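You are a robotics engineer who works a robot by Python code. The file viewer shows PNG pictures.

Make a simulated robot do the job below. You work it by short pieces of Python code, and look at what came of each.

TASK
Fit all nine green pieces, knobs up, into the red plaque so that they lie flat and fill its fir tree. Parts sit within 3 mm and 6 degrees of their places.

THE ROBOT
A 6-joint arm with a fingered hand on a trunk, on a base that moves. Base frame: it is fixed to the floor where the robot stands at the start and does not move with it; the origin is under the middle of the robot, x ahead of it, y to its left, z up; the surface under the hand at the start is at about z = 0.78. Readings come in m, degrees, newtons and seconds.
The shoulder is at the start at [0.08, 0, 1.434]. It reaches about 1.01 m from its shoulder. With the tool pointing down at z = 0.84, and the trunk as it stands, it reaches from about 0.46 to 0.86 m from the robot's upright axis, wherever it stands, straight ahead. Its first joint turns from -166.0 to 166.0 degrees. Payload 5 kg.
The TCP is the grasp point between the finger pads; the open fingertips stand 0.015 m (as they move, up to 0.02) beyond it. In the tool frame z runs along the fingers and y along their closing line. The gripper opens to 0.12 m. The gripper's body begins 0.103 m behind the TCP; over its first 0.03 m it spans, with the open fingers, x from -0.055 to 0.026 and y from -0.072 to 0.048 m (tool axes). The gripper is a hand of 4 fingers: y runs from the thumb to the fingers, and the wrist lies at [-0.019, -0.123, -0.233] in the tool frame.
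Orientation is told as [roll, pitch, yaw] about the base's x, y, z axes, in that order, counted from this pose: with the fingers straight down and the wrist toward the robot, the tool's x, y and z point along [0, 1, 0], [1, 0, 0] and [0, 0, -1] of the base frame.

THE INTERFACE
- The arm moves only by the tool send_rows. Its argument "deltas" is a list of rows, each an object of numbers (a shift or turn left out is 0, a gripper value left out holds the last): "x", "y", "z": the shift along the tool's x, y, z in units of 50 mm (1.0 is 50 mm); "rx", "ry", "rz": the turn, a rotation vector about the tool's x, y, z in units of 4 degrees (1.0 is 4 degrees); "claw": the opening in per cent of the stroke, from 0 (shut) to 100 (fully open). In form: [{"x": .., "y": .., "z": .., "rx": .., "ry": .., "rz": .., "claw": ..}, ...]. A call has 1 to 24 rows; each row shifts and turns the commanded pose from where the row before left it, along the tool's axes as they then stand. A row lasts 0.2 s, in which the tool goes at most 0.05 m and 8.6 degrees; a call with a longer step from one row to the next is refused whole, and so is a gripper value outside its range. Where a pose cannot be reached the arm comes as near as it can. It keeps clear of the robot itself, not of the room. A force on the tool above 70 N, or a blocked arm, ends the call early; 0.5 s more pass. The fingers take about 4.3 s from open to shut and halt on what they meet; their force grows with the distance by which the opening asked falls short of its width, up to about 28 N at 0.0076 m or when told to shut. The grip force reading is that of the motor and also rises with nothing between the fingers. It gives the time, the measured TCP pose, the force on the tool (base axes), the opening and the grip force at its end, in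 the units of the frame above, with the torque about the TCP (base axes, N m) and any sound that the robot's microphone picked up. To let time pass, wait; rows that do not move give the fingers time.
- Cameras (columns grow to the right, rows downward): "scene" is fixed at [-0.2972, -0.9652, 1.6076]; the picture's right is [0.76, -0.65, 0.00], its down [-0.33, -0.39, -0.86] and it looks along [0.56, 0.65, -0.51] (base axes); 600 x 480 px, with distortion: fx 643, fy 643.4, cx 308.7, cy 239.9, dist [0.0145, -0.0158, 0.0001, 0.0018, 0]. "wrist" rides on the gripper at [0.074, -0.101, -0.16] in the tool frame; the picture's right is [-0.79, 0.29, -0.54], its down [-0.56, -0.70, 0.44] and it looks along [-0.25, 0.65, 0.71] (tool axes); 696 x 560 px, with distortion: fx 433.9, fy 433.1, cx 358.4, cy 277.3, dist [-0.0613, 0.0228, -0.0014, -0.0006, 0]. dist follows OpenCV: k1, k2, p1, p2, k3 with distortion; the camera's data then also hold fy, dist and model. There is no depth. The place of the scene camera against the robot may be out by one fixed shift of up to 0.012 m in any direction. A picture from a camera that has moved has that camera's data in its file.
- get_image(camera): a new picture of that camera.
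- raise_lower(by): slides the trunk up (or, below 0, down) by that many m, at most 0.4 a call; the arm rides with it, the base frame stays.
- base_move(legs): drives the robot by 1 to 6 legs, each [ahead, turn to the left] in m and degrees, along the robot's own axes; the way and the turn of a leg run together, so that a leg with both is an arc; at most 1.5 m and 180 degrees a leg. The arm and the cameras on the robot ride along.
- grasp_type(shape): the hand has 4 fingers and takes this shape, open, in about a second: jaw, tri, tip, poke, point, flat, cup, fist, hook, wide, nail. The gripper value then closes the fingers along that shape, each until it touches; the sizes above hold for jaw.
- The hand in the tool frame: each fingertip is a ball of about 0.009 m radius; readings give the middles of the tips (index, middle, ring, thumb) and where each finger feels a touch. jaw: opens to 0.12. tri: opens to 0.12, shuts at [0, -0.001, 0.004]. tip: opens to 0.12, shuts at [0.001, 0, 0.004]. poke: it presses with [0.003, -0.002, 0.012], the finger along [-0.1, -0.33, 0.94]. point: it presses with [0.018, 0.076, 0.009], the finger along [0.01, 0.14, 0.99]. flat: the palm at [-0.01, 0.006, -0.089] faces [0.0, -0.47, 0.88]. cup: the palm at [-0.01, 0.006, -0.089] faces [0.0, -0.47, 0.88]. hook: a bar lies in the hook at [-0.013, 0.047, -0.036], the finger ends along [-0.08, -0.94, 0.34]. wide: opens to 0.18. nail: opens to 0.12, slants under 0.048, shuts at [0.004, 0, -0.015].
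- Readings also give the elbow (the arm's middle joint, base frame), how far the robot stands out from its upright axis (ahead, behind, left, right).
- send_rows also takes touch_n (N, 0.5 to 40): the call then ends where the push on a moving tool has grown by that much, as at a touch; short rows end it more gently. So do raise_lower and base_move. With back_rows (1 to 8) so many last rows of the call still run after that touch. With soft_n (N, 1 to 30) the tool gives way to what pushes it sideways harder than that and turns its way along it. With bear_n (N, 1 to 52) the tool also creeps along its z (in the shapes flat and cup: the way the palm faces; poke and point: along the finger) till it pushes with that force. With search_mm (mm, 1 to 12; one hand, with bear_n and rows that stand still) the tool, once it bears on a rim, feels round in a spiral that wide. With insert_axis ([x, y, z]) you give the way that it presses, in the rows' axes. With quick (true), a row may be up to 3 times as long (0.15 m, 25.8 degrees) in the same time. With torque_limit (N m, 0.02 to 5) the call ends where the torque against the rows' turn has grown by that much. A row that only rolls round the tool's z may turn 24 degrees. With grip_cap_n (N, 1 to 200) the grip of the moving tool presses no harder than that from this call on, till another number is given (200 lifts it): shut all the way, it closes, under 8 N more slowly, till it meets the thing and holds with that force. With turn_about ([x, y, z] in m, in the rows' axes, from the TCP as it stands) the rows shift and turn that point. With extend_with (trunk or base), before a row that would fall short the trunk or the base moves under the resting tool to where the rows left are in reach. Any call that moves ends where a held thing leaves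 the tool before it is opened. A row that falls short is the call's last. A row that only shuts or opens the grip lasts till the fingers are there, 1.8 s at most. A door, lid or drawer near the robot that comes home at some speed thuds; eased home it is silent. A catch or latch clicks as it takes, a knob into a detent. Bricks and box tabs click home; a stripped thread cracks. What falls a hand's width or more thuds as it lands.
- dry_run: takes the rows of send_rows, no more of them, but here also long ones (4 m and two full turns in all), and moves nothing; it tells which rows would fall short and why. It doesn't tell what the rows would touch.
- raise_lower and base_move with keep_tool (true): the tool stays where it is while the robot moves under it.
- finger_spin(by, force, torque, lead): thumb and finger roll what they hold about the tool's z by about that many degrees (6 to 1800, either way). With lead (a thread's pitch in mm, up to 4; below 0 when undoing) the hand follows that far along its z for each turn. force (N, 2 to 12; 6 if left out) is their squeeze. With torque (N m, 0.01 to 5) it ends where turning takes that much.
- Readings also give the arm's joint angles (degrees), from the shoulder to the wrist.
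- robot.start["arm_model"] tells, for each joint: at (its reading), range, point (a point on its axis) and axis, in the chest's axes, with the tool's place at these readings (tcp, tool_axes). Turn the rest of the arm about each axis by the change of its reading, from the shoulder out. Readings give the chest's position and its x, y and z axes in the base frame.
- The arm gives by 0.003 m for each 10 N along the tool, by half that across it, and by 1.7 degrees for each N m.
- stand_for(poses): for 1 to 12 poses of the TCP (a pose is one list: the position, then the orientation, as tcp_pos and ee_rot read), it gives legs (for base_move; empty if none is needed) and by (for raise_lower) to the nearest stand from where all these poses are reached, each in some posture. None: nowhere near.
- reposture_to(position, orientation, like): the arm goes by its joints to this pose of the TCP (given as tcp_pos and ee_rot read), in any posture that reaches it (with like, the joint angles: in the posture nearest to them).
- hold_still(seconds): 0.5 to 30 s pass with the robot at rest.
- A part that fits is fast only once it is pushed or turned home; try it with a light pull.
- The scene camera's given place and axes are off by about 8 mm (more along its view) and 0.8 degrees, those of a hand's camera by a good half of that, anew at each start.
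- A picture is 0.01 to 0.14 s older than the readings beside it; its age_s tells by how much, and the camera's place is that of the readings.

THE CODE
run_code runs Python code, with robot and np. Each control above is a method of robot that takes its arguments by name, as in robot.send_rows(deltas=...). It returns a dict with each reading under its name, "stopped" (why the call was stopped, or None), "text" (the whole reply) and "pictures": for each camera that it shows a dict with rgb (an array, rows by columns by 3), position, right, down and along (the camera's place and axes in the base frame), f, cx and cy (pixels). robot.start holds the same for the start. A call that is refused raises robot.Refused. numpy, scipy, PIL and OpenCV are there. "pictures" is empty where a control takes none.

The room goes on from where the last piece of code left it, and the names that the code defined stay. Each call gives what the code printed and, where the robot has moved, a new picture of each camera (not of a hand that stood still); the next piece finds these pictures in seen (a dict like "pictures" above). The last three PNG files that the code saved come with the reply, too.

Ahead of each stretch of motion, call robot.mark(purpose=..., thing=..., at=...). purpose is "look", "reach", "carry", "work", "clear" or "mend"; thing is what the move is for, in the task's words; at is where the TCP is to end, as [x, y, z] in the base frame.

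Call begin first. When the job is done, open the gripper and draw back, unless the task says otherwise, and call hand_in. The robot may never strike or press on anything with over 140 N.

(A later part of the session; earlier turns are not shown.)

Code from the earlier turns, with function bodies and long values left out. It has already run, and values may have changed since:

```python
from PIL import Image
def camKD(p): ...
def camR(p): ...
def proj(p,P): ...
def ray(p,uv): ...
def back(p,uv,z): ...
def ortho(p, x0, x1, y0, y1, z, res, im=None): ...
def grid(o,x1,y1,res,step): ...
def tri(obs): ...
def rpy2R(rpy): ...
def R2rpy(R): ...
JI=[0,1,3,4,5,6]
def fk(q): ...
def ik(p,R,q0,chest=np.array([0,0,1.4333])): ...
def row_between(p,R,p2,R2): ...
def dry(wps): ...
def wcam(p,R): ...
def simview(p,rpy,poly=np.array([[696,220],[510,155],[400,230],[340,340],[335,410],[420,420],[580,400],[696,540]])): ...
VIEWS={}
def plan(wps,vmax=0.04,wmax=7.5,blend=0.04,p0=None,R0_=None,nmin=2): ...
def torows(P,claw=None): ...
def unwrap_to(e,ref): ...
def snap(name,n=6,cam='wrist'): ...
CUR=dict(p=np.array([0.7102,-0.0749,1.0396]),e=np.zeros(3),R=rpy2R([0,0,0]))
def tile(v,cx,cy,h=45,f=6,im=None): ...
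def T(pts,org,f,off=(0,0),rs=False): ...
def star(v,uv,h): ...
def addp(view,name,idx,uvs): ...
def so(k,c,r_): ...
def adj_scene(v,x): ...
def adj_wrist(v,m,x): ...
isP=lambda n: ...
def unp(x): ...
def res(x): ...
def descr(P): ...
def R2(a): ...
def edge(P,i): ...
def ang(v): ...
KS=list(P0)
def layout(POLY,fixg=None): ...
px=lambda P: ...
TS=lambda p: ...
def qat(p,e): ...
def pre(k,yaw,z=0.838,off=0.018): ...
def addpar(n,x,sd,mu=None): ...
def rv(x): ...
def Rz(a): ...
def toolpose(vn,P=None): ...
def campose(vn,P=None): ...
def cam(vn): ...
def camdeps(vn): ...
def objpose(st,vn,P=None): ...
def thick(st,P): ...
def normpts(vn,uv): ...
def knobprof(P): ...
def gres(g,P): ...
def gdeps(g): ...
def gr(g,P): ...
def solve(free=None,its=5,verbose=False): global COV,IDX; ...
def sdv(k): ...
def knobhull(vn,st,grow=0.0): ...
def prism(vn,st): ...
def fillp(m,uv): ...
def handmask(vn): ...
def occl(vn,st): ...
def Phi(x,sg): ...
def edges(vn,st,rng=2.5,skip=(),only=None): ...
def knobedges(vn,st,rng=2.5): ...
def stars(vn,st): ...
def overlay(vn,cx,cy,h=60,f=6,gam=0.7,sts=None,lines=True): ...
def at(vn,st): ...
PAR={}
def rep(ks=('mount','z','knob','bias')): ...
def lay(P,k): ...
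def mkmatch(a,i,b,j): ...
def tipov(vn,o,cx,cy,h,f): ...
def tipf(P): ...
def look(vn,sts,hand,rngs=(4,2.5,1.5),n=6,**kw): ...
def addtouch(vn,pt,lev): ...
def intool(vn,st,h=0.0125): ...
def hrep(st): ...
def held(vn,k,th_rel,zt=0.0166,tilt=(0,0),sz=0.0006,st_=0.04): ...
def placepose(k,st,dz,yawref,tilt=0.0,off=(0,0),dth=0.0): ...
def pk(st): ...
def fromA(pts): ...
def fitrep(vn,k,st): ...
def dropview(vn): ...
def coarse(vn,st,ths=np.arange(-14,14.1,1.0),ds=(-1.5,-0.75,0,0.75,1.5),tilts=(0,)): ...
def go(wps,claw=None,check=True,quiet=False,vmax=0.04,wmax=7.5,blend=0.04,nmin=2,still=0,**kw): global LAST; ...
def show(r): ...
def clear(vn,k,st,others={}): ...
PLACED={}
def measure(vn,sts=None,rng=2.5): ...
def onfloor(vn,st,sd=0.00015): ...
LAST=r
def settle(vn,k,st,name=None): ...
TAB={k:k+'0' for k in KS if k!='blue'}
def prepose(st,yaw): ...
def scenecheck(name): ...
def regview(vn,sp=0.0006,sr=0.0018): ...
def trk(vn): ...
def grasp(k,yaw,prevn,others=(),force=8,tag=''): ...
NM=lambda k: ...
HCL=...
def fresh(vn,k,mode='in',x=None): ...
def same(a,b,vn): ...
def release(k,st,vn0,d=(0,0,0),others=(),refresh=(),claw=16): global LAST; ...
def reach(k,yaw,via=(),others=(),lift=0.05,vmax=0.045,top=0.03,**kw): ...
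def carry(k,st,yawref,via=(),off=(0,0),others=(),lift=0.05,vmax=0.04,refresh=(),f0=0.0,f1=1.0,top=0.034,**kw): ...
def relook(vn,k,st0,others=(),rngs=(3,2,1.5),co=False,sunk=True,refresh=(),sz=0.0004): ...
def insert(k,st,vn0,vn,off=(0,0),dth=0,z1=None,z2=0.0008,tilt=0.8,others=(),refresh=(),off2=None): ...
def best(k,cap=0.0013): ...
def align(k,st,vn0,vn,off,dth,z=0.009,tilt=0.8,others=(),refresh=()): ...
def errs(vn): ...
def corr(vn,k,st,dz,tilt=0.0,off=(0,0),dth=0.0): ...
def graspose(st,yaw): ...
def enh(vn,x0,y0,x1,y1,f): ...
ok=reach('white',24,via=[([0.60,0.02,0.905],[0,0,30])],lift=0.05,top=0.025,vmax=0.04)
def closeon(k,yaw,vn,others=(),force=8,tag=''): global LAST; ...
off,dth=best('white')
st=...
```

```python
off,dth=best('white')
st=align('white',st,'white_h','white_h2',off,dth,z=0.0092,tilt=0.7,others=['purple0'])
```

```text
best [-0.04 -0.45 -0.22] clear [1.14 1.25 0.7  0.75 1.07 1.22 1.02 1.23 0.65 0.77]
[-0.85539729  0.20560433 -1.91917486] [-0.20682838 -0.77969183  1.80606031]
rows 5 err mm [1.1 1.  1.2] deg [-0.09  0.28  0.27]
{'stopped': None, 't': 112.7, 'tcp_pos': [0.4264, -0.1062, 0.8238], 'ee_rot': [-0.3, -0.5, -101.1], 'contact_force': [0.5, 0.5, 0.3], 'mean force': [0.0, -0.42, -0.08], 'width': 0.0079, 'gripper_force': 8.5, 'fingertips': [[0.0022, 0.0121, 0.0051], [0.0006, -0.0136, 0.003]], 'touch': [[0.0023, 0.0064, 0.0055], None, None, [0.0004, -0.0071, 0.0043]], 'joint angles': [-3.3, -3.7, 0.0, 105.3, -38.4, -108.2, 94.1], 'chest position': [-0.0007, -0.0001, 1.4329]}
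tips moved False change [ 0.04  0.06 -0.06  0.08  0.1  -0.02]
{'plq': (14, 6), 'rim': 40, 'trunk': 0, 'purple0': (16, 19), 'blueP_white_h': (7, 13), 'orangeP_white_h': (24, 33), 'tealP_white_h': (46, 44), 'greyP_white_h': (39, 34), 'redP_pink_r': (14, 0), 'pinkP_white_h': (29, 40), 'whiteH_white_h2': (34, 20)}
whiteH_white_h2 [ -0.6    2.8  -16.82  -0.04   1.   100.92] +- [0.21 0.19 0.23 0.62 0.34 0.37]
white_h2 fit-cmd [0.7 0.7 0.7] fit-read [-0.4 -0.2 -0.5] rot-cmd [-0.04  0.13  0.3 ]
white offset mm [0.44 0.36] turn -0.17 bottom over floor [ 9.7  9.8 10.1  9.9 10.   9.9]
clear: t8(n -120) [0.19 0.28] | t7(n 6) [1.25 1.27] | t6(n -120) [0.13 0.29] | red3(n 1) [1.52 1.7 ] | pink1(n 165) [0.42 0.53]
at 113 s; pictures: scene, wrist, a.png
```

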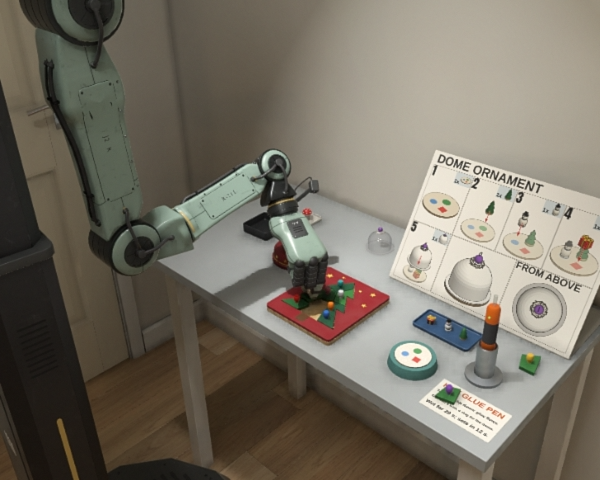

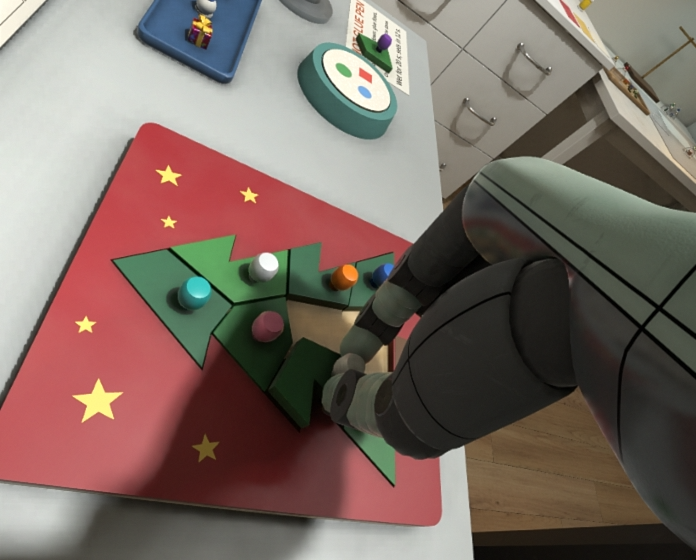

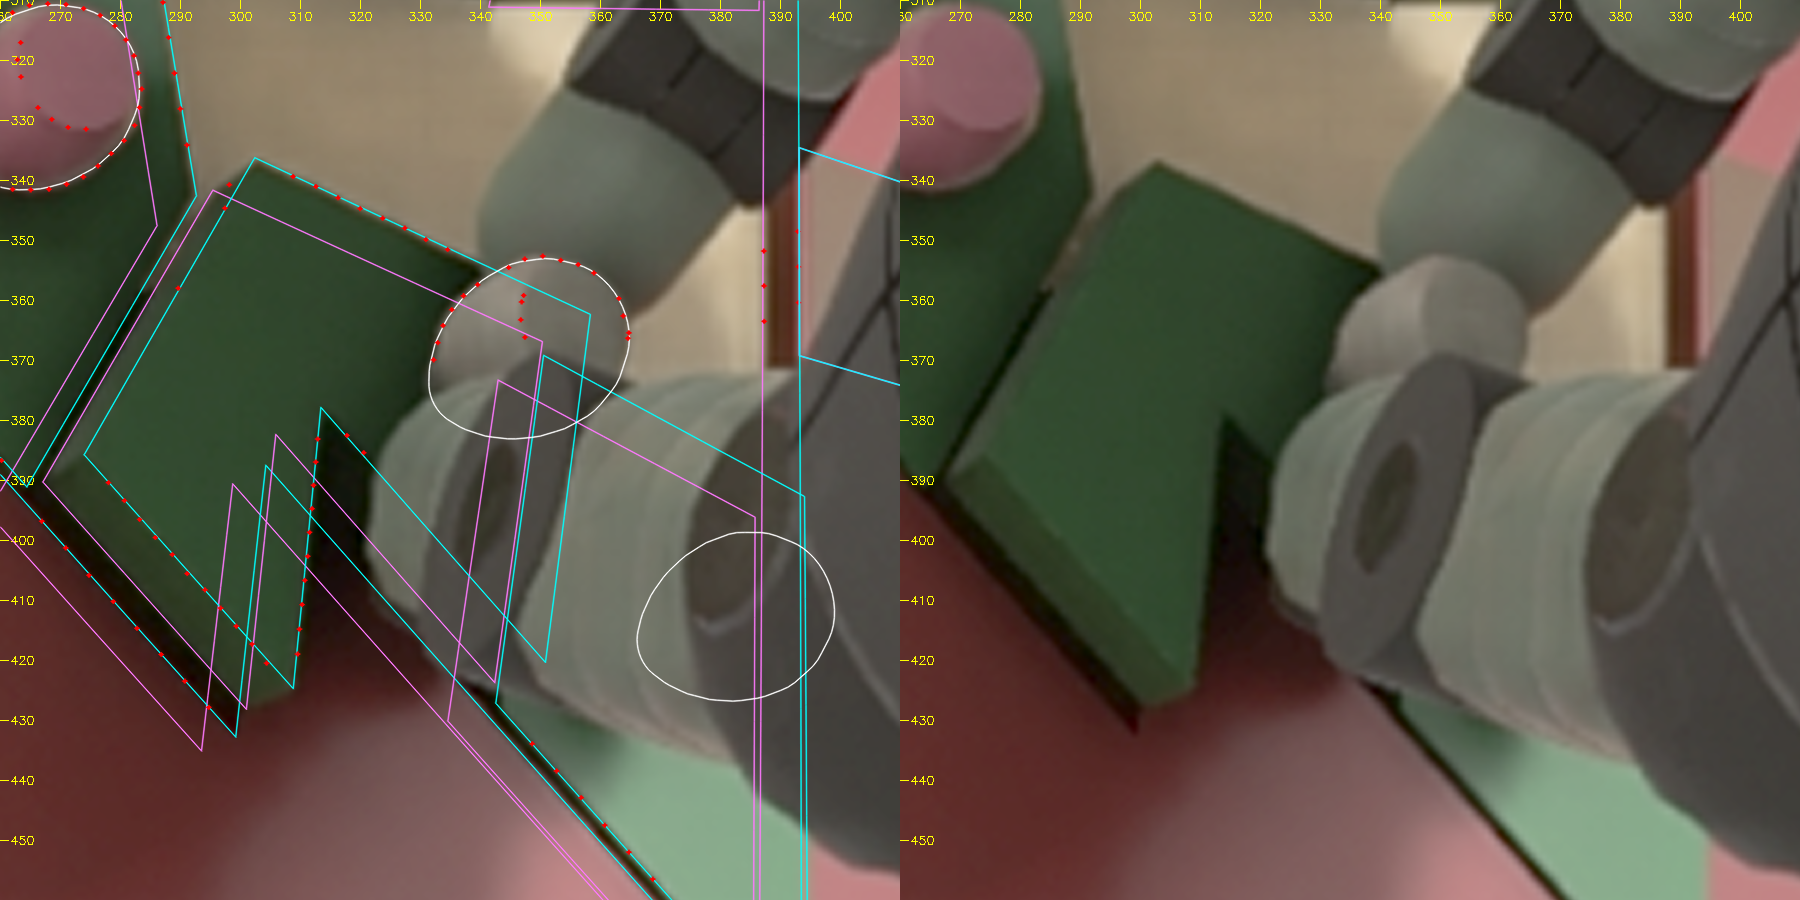

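```python
st=insert('white',st,'white_h2','white_d',off=np.array([-0.05,-0.4]),dth=-0.15,z1=0.009,tilt=0.7,off2=(-0.15,0.4),others=['purple0'],refresh=['pink'])
```

```text
[-0.3298986  -0.43650898 -0.56546633] [ 0.19662874 -0.03153952  0.0663518 ]
rows 7 err mm [1.3 0.2 1.1] deg [ 0.11 -0.09  0.2 ]
{'stopped': None, 't': 114.3, 'tcp_pos': [0.4262, -0.1066, 0.8149], 'ee_rot': [0.1, -0.9, -101.1], 'contact_force': [0.0, 0.7, -1.1], 'width': 0.0079, 'gripper_force': 8.1, 'fingertips': [[0.0022, 0.0121, 0.0051], [0.0006, -0.0136, 0.003]], 'touch': [[0.0021, 0.0056, 0.005], None, None, [0.001, -0.0069, 0.0039]], 'joint angles': [-3.5, -4.1, 0.0, 104.2, -38.4, -106.8, 95.4], 'chest position': [-0.0007, -0.0001, 1.4329]}
tips moved False change [ 0.16 -0.16 -0.26  0.06 -0.12 -0.15]
{'plq': (3, 6), 'rim': 54, 'trunk': 0, 'purple0': (16, 19), 'blueP_white_h': (8, 11), 'orangeP_white_h': (24, 35), 'tealP_white_h': (48, 46), 'greyP_white_h': (40, 37), 'redP_pink_r': (11, 0), 'whiteH_white_d': (43, 18), 'pinkP_white_d': (29, 43)}
whiteH_white_d [ -0.53   2.73 -16.87   0.01   0.9  100.8 ] +- [0.19 0.16 0.2  0.49 0.3  0.28]
white_d fit-cmd [0.3 0.1 1.1] fit-read [-1.  -0.1  0.1] rot-cmd [ 0.19 -0.08  0.23]
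white offset mm [-0.3  -0.15] turn -0.28 bottom over floor [1.5 1.4 1.4 1.5 1.5 1.6]
clear: t8(n -120) [0.99 1.12] | t7(n 6) [0.48 0.54] | t6(n -120) [0.91 1.13] | red3(n 1) [0.76 0.99] | pink1(n 165) [0.98 1.16]
pink offset mm [-0.09  0.72] turn 0.15 bottom over floor [0. 0. 0. 0. 0.]
at 114 s; pictures: scene, wrist, a.png
```

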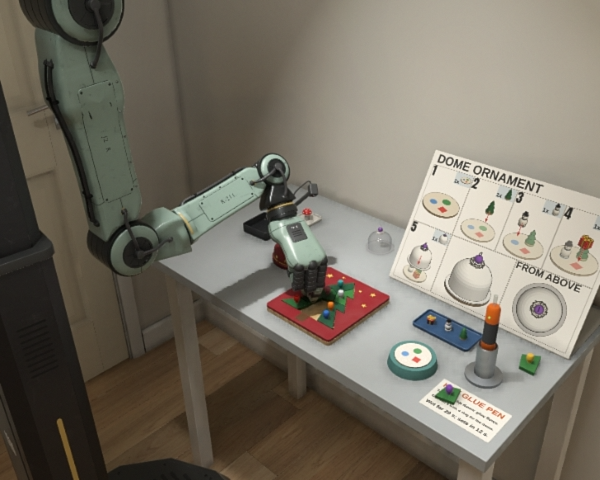

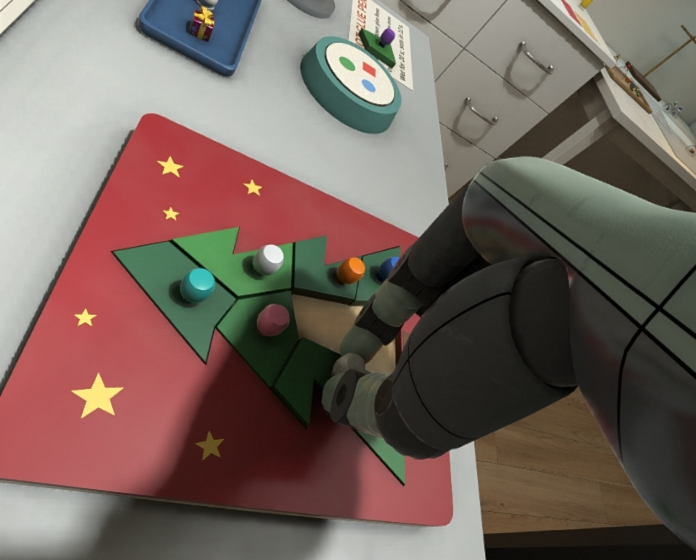

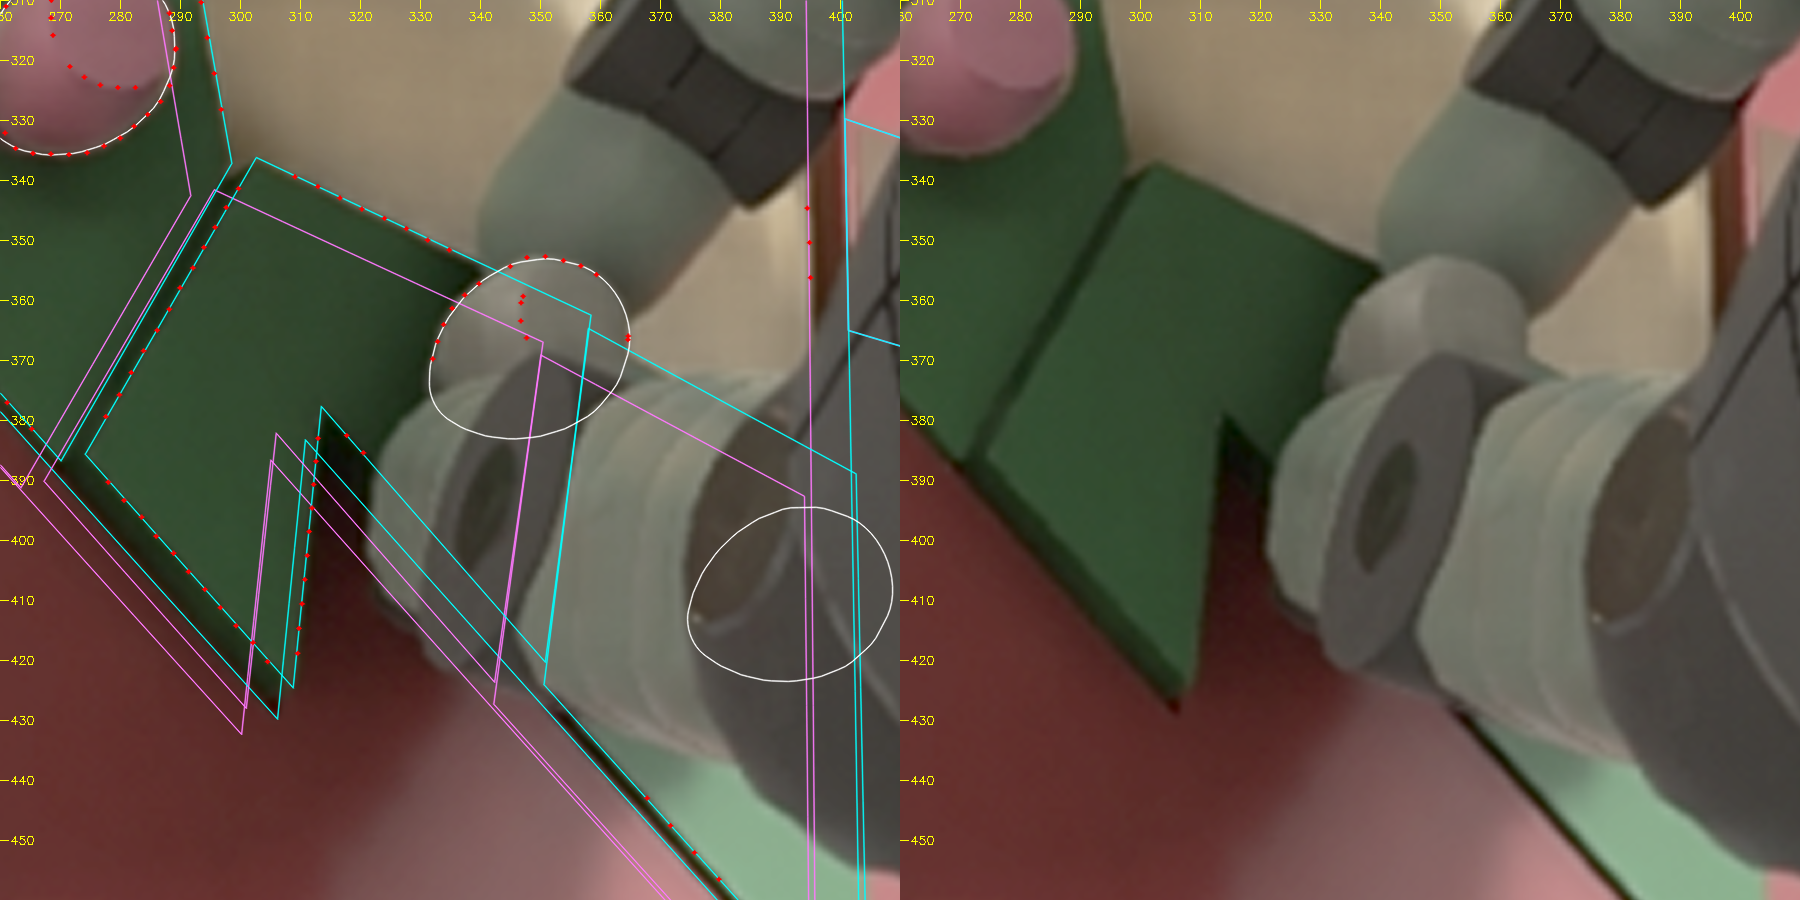

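```python
release('white',st,'white_d',(0.1,0.5,-0.5),['purple0'],['pink'])
print(PAR['p:purple0']*[1,1,57.3],PAR['p:yellow0']*[1,1,57.3],sdv('p:purple0'),sdv('p:yellow0'))
for k in('purple','yellow'):
    c=PAR['p:'+k+'T'][:2];print(k,c,[(kk,round(np.degrees(ang(PAR['p:'+kk+'T'][:2]-c))),round(np.linalg.norm(PAR['p:'+kk+'T'][:2]-c)*1e3,1)) for kk in KS if kk!=k])
def fclear(k,yaw,present):
    c=PAR['p:'+k+'T'][:2];R=rpy2R([0,0,yaw]);m=99
    for t in([-0.001,0.022,0],[-0.002,-0.023,0]):
        q=c+(R@t)[:2]
        for kk in present: m=min(m,np.linalg.norm(PAR['p:'+kk+'T'][:2]-q)*1e3-6.8-9)
    return round(m,1)
for k,pr in(('purple',list(PLACED)),('purple',list(PLACED)+['yellow']),('yellow',list(PLACED)),('yellow',list(PLACED)+['purple'])):
    print(k,len(pr),{y:float(fclear(k,y,pr)) for y in range(-90,70,10)})
```

```text
{'stopped': None, 't': 116.4, 'tcp_pos': [0.4254, -0.1054, 0.8131], 'ee_rot': [0.1, -0.9, -101.1], 'contact_force': [-0.4, -0.3, 0.4], 'mean force': [0.22, -0.25, 0.02], 'width': 0.0178, 'gripper_force': 0.0, 'fingertips': [[0.0007, 0.0176, 0.0054], [0.0002, -0.0206, 0.0037]], 'joint angles': [-3.7, -4.1, 0.0, 104.0, -38.3, -106.7, 95.7], 'chest position': [-0.0007, -0.0001, 1.4329]}
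{'plq': (3, 6), 'rim': 48, 'trunk': 0, 'purple0': (16, 19), 'blueP_white_h': (7, 10), 'orangeP_white_h': (24, 35), 'tealP_white_h': (48, 46), 'greyP_white_h': (39, 38), 'redP_pink_r': (4, 0), 'whiteP': (28, 27), 'pinkP_white_r': (37, 43)}
white offset mm [-0.46  0.74] turn -0.64 bottom over floor [-0. -0. -0. -0. -0. -0.]
clear: t8(n -120) [0.25 0.52] | t7(n 6) [0.4  0.59] | t6(n -120) [0.08 0.48] | red3(n 1) [0.49 0.93] | pink1(n 165) [1.35 1.72]
pink offset mm [-0.04  0.68] turn 0.16 bottom over floor [-0. -0. -0. -0. -0.]
[ 0.43393209 -0.47337416  6.01560953] [  0.61148944  -0.52004656 102.62547397] [0.00026345 0.0003651  0.01177661] [0.00038866 0.00067938 0.01485671]
purple [ 0.43662291 -0.13470916] [('white', 107, np.float64(29.1)), ('orange', -92, np.float64(28.2)), ('teal', 14, np.float64(71.0)), ('blue', -122, np.float64(52.4)), ('pink', 28, np.float64(37.5)), ('grey', -14, np.float64(44.9)), ('red', 134, np.float64(53.1)), ('yellow', -173, np.float64(32.8))]
yellow [ 0.40407312 -0.13877007] [('white', 53, np.float64(40.1)), ('orange', -37, np.float64(39.7)), ('teal', 11, np.float64(103.7)), ('blue', -83, np.float64(40.7)), ('pink', 18, np.float64(69.1)), ('grey', -5, np.float64(76.3)), ('red', 96, np.float64(42.6)), ('purple', 7, np.float64(32.8))]
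purple 7 {-90: -9.6, -80: -9.8, -70: -8.7, -60: -5.6, -50: -1.7, -40: 2.3, -30: 6.3, -20: 7.5, -10: 7.1, 0: 6.0, 10: 2.9, 20: 0.6, 30: -0.3, 40: 0.3, 50: -0.4, 60: -4.4}
purple 8 {-90: -9.6, -80: -9.8, -70: -8.7, -60: -5.6, -50: -1.7, -40: 2.3, -30: 2.3, -20: -1.4, -10: -4.5, 0: -6.0, 10: -5.4, 20: -2.9, 30: -0.3, 40: 0.3, 50: -0.4, 60: -4.4}
yellow 7 {-90: 3.5, -80: 2.9, -70: 3.7, -60: 5.7, -50: 3.5, -40: 2.1, -30: 2.1, -20: 3.5, -10: 6.0, 0: 9.2, 10: 12.9, 20: 9.8, 30: 6.5, 40: 4.0, 50: 2.5, 60: 2.4}
yellow 8 {-90: 3.5, -80: 2.9, -70: 3.7, -60: 5.7, -50: 3.5, -40: 2.1, -30: 2.1, -20: 1.7, -10: -1.6, 0: -4.1, 10: -5.0, 20: -4.0, 30: -1.5, 40: 1.9, 50: 2.5, 60: 2.4}
at 116 s; pictures: scene, wrist, a.png
```

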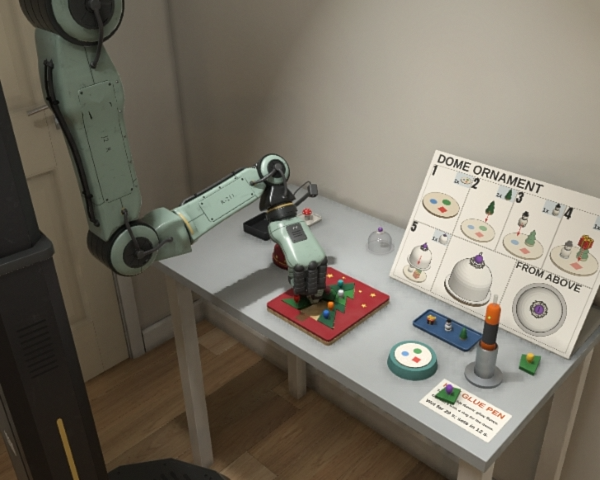

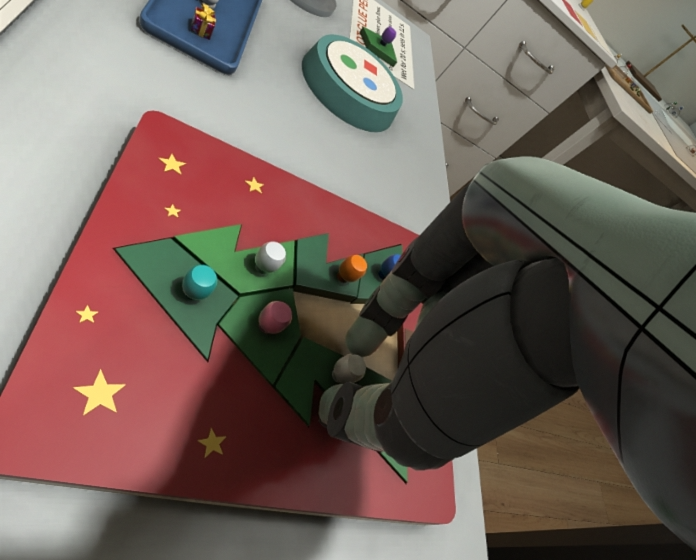

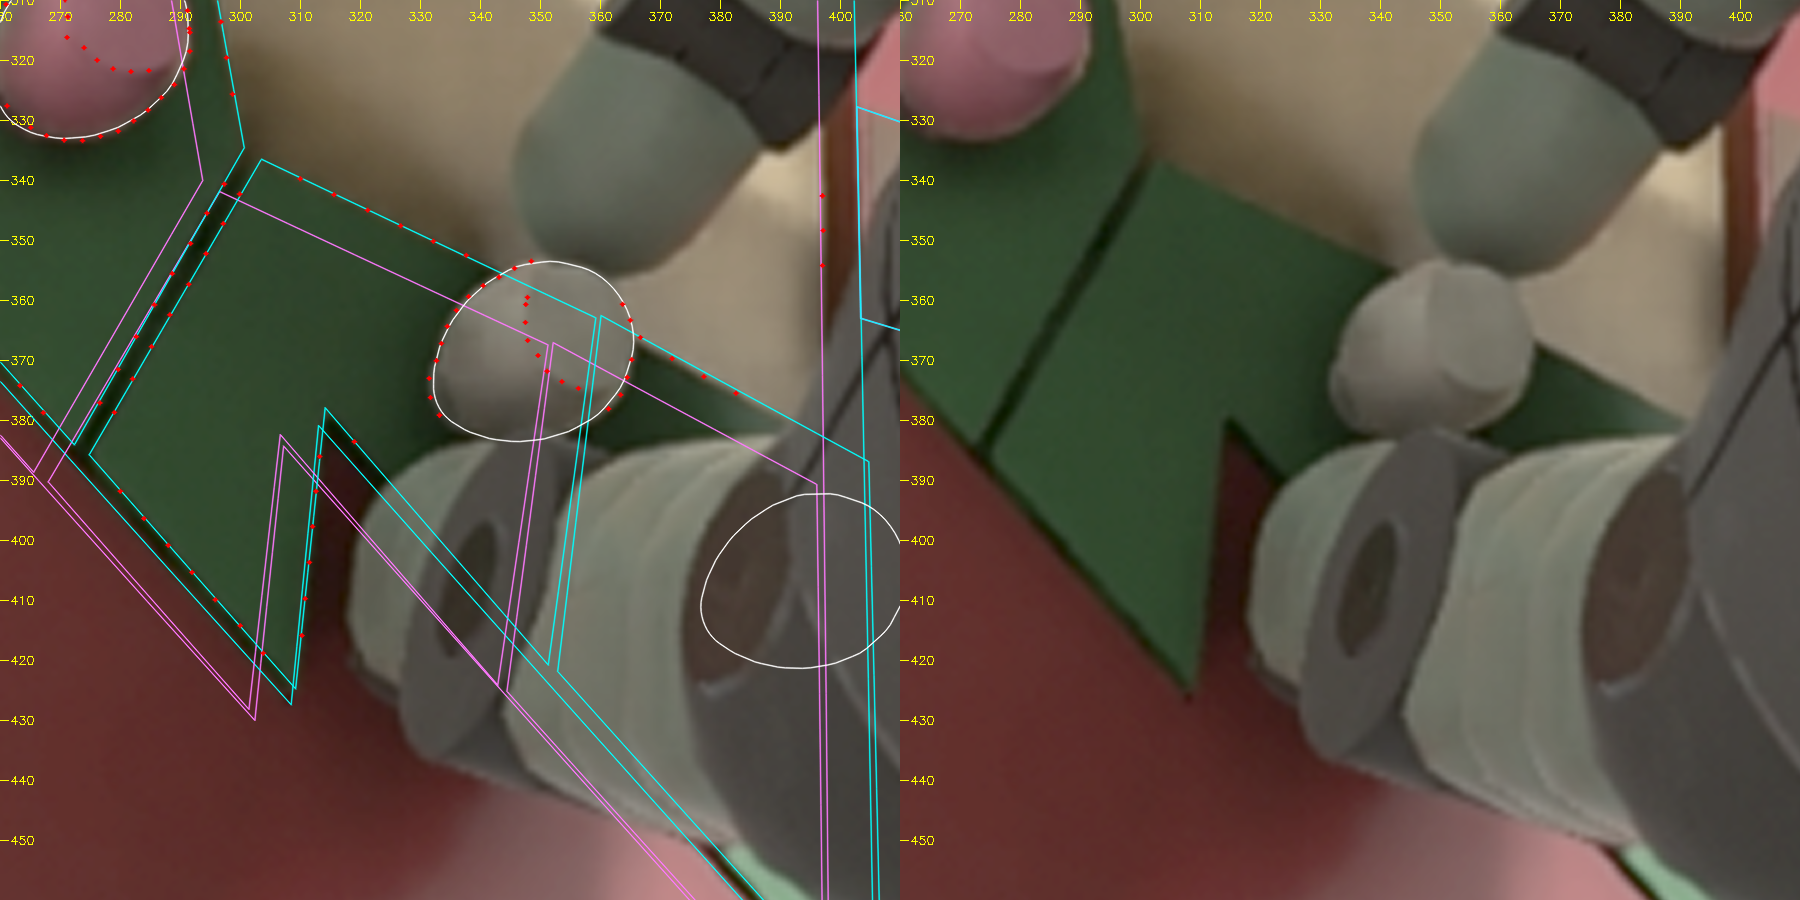

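```python
PEN=np.array([0.524,-0.485])
print('pen top',tri([(cam('S'),TS([(1188,524)])[0]),(cam('S'),TS([(1188,524)])[0])]) if False else '', back(cam('teal_h'),[(450,112)],0.783))
def seg(a,b,r,n=8): return [np.r_[np.array(a)+(np.array(b)-a)*t,r] for t in np.linspace(0,1,n)]
HANDS=np.array(seg([-0.019,-0.123,-0.233],[-0.019,-0.055,-0.145],0.048)+seg([0.0,-0.095,-0.195],[0.078,-0.11,-0.17],0.025)+seg([0,-0.02,0.004],[0,-0.045,-0.05],0.014)+seg([0,-0.045,-0.06],[-0.003,-0.045,-0.12],0.028)
 +seg([0.002,0.02,0.005],[0.005,0.036,-0.05],0.013)+[q for x in(0.01,-0.014,-0.04) for q in seg([x,0.034,-0.05],[x,0.03,-0.11],0.017)+seg([x,0.03,-0.115],[x,-0.04,-0.14],0.02)+seg([x,0.03,-0.045],[x,-0.005,-0.06],0.014)]+[[0,0,0.02,0.035]])
bf0,bf1,bt=np.array([0.635,-0.146,0.78]),np.array([0.684,-0.567,0.78]),np.array([0.798,-0.127,1.033])
BOARD=np.array([bf0+(bf1-bf0)*a+(bt-bf0)*b for a in np.linspace(0,1,43) for b in np.linspace(0,1,31)])
PENS=np.array(seg([*PEN,0.79],[*PEN,0.845],0.019)+seg([*PEN,0.85],[*PEN,0.935],0.012,12)+seg([*PEN,0.94],[*PEN,0.96],0.005,3))
def basepose(legs,b=(0,0,0)):
    x,y,h=b
    for d,t in legs:
        for i in range(50): h+=t/100;x+=d/50*np.cos(np.radians(h));y+=d/50*np.sin(np.radians(h));h+=t/100
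    return np.array([x,y,h])
def armq(p,e,b,dz=0,q0=None):
    Rb=Rz(np.radians(b[2]));pl=Rb.T@(np.array(p)-[b[0],b[1],dz]);el=[e[0],e[1],e[2]-b[2]]
    q,er=qat(pl,el)[:2] if q0 is None else ik(pl,rpy2R(el),q0)
    pts=fk(q)[2]+[0,0,1.4333];return q,er,pts@Rb.T+[b[0],b[1],dz],pts[3]
def clr(p,e,pts=None):
    X=np.c_[HANDS[:,:3]@rpy2R(e).T+p,HANDS[:,3]]
    if pts is not None: X=np.r_[X,seg(pts[3],pts[5],0.058,14)]
    d=np.linalg.norm(X[:,None,:3]-PENS[None,:,:3],axis=2)-X[:,None,3]-PENS[None,:,3];d2=np.linalg.norm(X[:,None,:3]-BOARD[None],axis=2)-X[:,None,3]
    return round(d.min()*1e3),round(d2.min()*1e3)
for y in(-25,-10,3): g=graspose('purple0',y);q,er,pts,el=armq(g,[0,0,y],(0,0,0));print('purple',y,clr(g,[0,0,y],pts),q.round())
for y in(30,40,50,60,70,80): print('yellow',y,clr(graspose('yellow0',y),[0,0,y]))
for t,d in((-60,0.2),(-60,0.28),(-75,0.25),(-75,0.32),(-90,0.3),(-90,0.4)):
    b=basepose([(0,t),(d,0)])
    for y in(45,60):
        g=graspose('yellow0',y);q,er,pts,el=armq(g,[0,0,y],b);q3=armq(g+[0,0,0.2],[0,0,y],b)[0];q2,er2,_,el2=armq([0.404,-0.139,0.82],[0,0,y-103],b)
        print(t,d,y,'pick',q[JI].round(),round(er,3),clr(g,[0,0,y],pts),'high J6',q3[5].round(),'place',q2[JI].round(),el2.round(2))
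Image.fromarray(np.hstack([enh('B',0,280,220,560,3),enh('blue_h',0,200,120,480,3),enh('S_1',0,340,280,480,3).repeat(2,0)])).save('b.png')
```

```text
pen top  [[ 0.52427746 -0.48306658  0.783     ]]
purple -25 (20, 200) [ 62.  17.   0.  76.  24. -64. -42.]
purple -10 (21, 199) [ 64.  22.   0.  70.  31. -70. -59.]
purple 3 (20, 199) [ 65.  26.   0.  62.  35. -76. -73.]
yellow 30 (23, 31)
yellow 40 (37, 30)
yellow 50 (43, 30)
yellow 60 (43, 30)
yellow 70 (43, 30)
yellow 80 (42, 30)
-60 0.2 45 pick [-17.  26.  63.  37. -88. -90.] 0.0 (43, 30) high J6 -113.0 place [-107.  -16.  116.  -37. -107.   96.] [ 0.1  -0.07  1.03]
-60 0.2 60 pick [ -17.   32.   53.   36.  -93. -103.] 0.0 (43, 30) high J6 -118.0 place [-107.  -20.  119.  -37.  -97.   85.] [ 0.11 -0.1   1.04]
-60 0.28 45 pick [-19.  14.  81.  37. -91. -84.] 0.0 (43, 30) high J6 -116.0 place [-122.  -11.  112.  -36. -116.  108.] [ 0.1  -0.03  1.03]
-60 0.28 60 pick [-20.  18.  74.  37. -98. -96.] 0.0 (43, 30) high J6 -122.0 place [-123.  -15.  116.  -37. -108.   97.] [ 0.12 -0.06  1.03]
-75 0.25 45 pick [-41.  25.  64.  37. -83. -81.] 0.0 (43, 30) high J6 -108.0 place [-124.   -2.  104.  -38. -109.   97.] [0.07 0.02 1.03]
-75 0.25 60 pick [-42.  31.  54.  37. -88. -96.] 0.0 (43, 30) high J6 -113.0 place [-124.   -7.  108.  -38. -100.   85.] [ 0.09 -0.01  1.02]
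-75 0.32 45 pick [-47.  17.  77.  36. -83. -74.] 0.0 (43, 30) high J6 -108.0 place [-132.    4.   97.  -36. -113.  104.] [0.04 0.05 1.03]
-75 0.32 60 pick [-47.  22.  69.  37. -90. -88.] 0.0 (43, 30) high J6 -114.0 place [-133.   -1.  102.  -38. -105.   92.] [0.06 0.02 1.03]
-90 0.3 45 pick [-66.  34.  49.  36. -72. -77.] 0.0 (43, 30) high J6 -99.0 place [-136.   12.   86.  -37. -105.   96.] [-0.01  0.09  1.04]
-90 0.3 60 pick [-66.  43.  32.  38. -75. -95.] 0.0 (43, 30) high J6 -104.0 place [-136.    7.   92.  -37.  -97.   83.] [0.01 0.06 1.03]
-90 0.4 45 pick [-75.  27.  61.  33. -71. -66.] 0.0 (43, 30) high J6 -97.0 place [-143.   24.   69.  -35. -105.  106.] [-0.08  0.12  1.08]
-90 0.4 60 pick [-75.  34.  50.  37. -76. -82.] 0.0 (43, 30) high J6 -102.0 place [-144.   19.   77.  -37.  -98.   92.] [-0.05  0.1   1.06]
at 116 s; pictures: b.png
```

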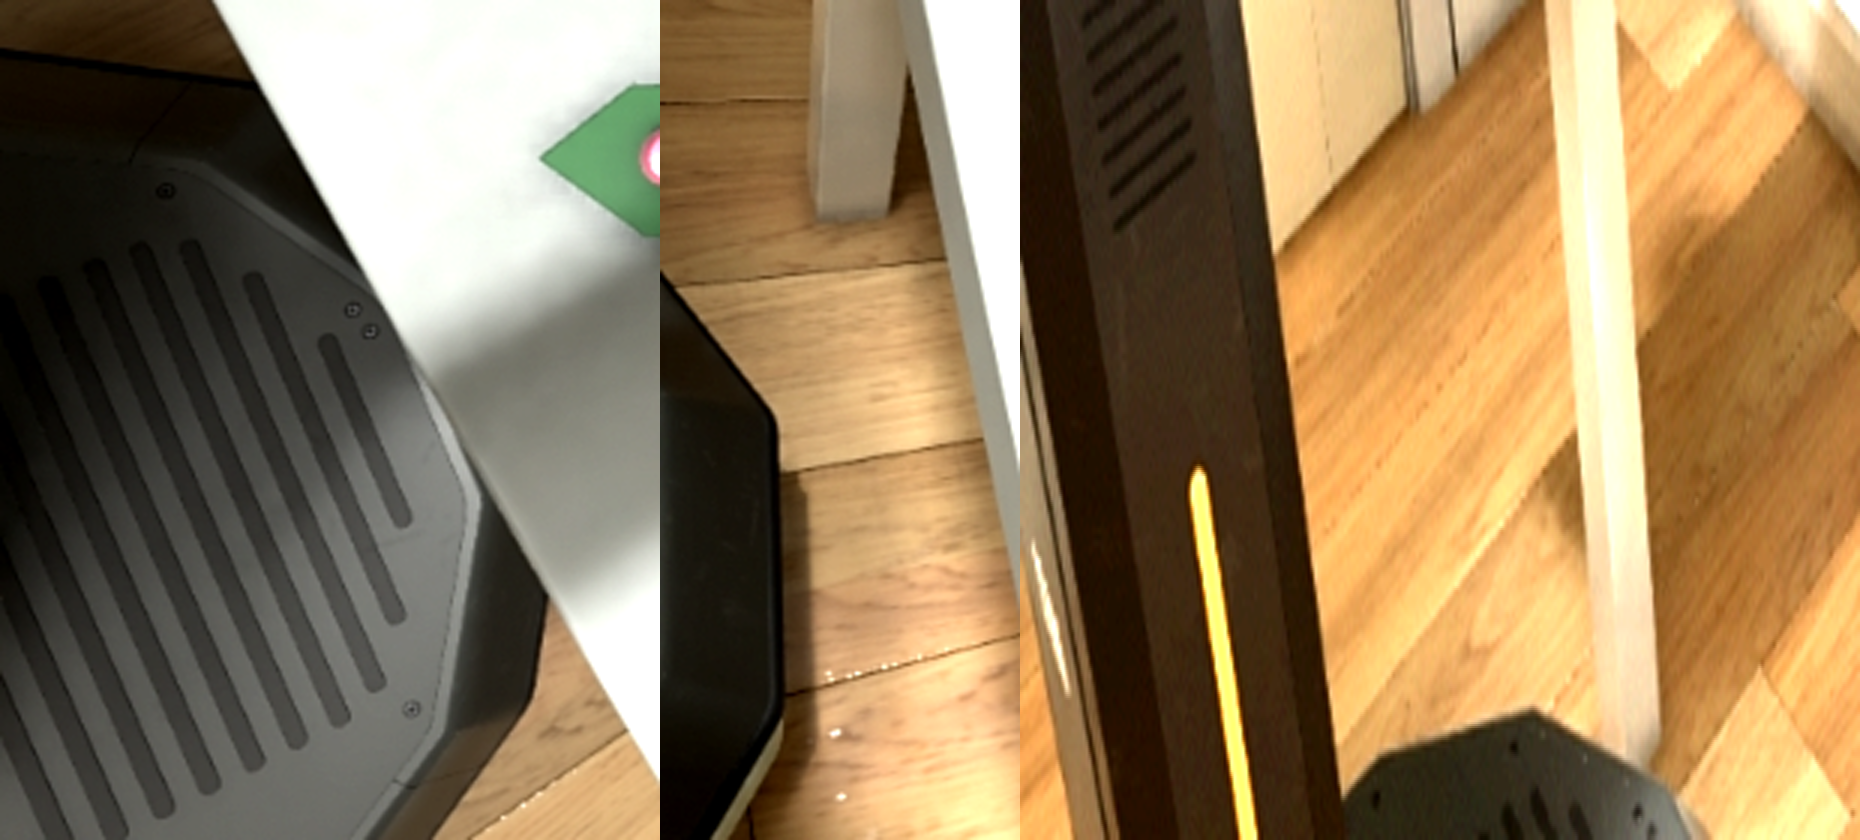

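```python
def pathclr(w,b=(0,0,0),dz=0,**kw):
    P=plan(w,**kw);q=None;out=[]
    for k in P:
        q,er,pts,el=armq(k[:3],k[3:],b,dz,q);out.append((*clr(k[:3],k[3:],pts),round(q[5])))
    return out
for yq in(-14,-6,2): print(yq,dry([([0.48,-0.16,0.87],[0,0,-60]),([0.48,-0.16,0.87],[0,0,yq]),([0.4372,-0.1368,0.86],[0,0,yq]),([0.4372,-0.1368,0.813],[0,0,yq])])['text'][:90])
yaw=6;via=[([0.425,-0.33,0.868],[0,0,-22])];p=prepose('purple0',yaw)
c_=pathclr([(CUR['p']+[0,0,0.04],CUR['e'])]+via+[(p+[0,0,0.025],[0,0,yaw]),(p,[0,0,yaw])],vmax=0.04,blend=[0.025,0.06,0.04]);print(c_)
assert min(x[0] for x in c_)>15
ok=reach('purple',yaw,via=via,lift=0.04,top=0.025,vmax=0.04)
print(ok)
```

```text
-14 every row is in reach
fingertips at the last pose, as now bent (base frame): [[0.455, -0.1
-6 every row is in reach
fingertips at the last pose, as now bent (base frame): [[0.455, -0.1
2 every row is in reach
fingertips at the last pose, as now bent (base frame): [[0.455, -0.1
[(322, 180, -108), (319, 183, -109), (300, 182, -104), (281, 183, -97), (263, 185, -90), (244, 187, -84), (222, 190, -78), (199, 193, -74), (177, 195, -72), (156, 198, -72), (134, 200, -73), (111, 203, -75), (86, 204, -78), (59, 206, -80), (35, 207, -82), (27, 207, -83), (25, 206, -82), (25, 204, -80)]
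rows 19 err mm [0.8 2.  0.6] deg [0.2 0.  0.2]
{'stopped': None, 't': 120.5, 'tcp_pos': [0.4363, -0.4816, 0.829], 'ee_rot': [0.2, 0.0, 6.2], 'contact_force': [-0.3, 1.0, 0.2], 'width': 0.0178, 'gripper_force': 0.1, 'fingertips': [[0.0007, 0.0176, 0.0054], [0.0002, -0.0206, 0.0037]], 'joint angles': [65.4, 28.0, 0.0, 63.3, 35.5, -80.2, -74.2], 'chest position': [-0.0009, -0.0, 1.4329]}
{'purple0': (19, 34)}
purple_pre fit-cmd [0.3 0.7 0.4] fit-read [-0.5 -1.3 -0.2] rot-cmd [ 0.27 -0.04  0.24]
True
at 121 s; pictures: scene, wrist, b.png
```

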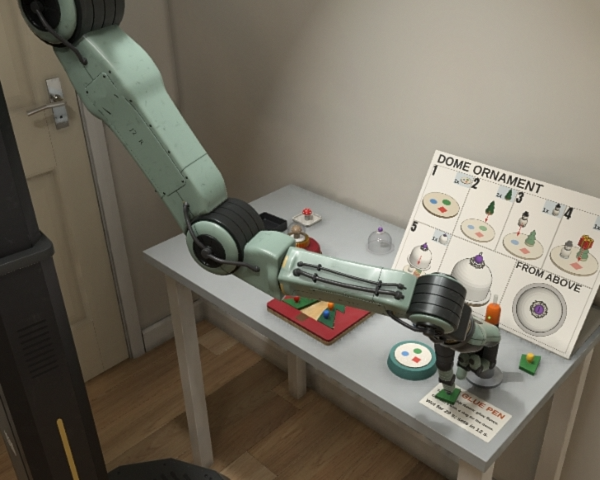

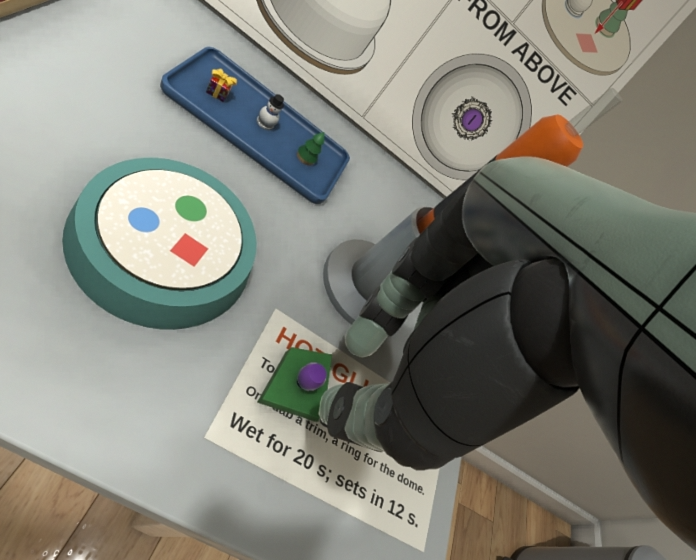

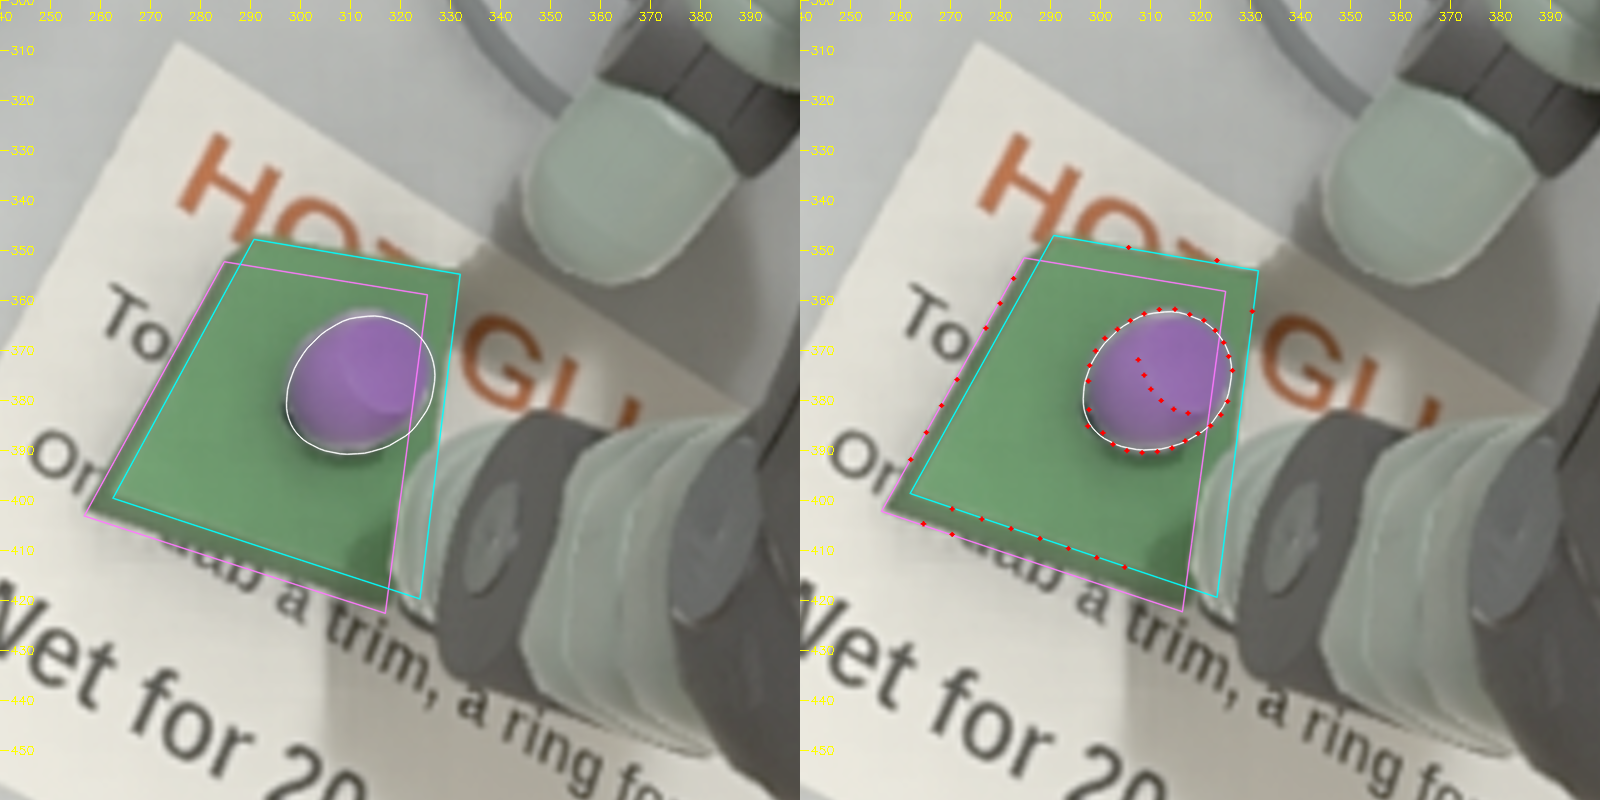

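```python
print('pen top',tri([(cam('S'),TS([(1188,524)])[0]),(cam('purple_pre'),(616,94))]))
st=grasp('purple',6,'purple_pre')
```

```text
pen top (array([ 0.52527843, -0.480811  ,  0.95903482]), [array([0.11, 0.61]), array([ 0.99, -2.77])])
rows 6 err mm [1.1 0.3 0.9] deg [0.1 0.  0.2]
{'stopped': None, 't': 121.8, 'tcp_pos': [0.4356, -0.4753, 0.805], 'ee_rot': [0.1, 0.0, 6.2], 'contact_force': [0.1, -0.9, -0.9], 'width': 0.0178, 'gripper_force': 0.0, 'fingertips': [[0.0007, 0.0176, 0.0054], [0.0002, -0.0206, 0.0037]], 'joint angles': [65.1, 27.3, 0.0, 60.4, 35.8, -77.1, -76.1], 'chest position': [-0.0006, -0.0005, 1.4329]}
{'purple0': (14, 30)} [ 3.15 -1.25  5.31]
purple_g fit-cmd [ 0.9 -0.4  0.4] fit-read [-0.2 -0.7 -0.5] rot-cmd [0.12 0.   0.16]
[0.84 0.   0.  ]
{'stopped': None, 't': 123.7, 'tcp_pos': [0.4361, -0.4734, 0.8057], 'ee_rot': [0.0, 0.0, 6.2], 'contact_force': [-0.4, -0.5, 0.8], 'mean force': [0.1, 0.0, 0.1], 'width': 0.0083, 'gripper_force': 7.8, 'fingertips': [[0.0026, 0.0116, 0.0048], [-0.0006, -0.0147, 0.0031]], 'touch': [[0.0032, 0.0044, 0.0054], None, None, [0.0, -0.0069, 0.0036]], 'joint angles': [65.1, 27.1, 0.0, 60.9, 35.8, -77.1, -76.0], 'chest position': [-0.0007, -0.0003, 1.4329]}
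{'purpleH_purple_c': (35, 17)}
purpleH_purple_c [ -1.31   1.57 -17.21  -2.12   0.98   8.28] +- [0.24 0.17 0.37 0.32 0.47 0.42]
turned by 8.577921807259766
at 124 s; pictures: scene, wrist, a.png
```

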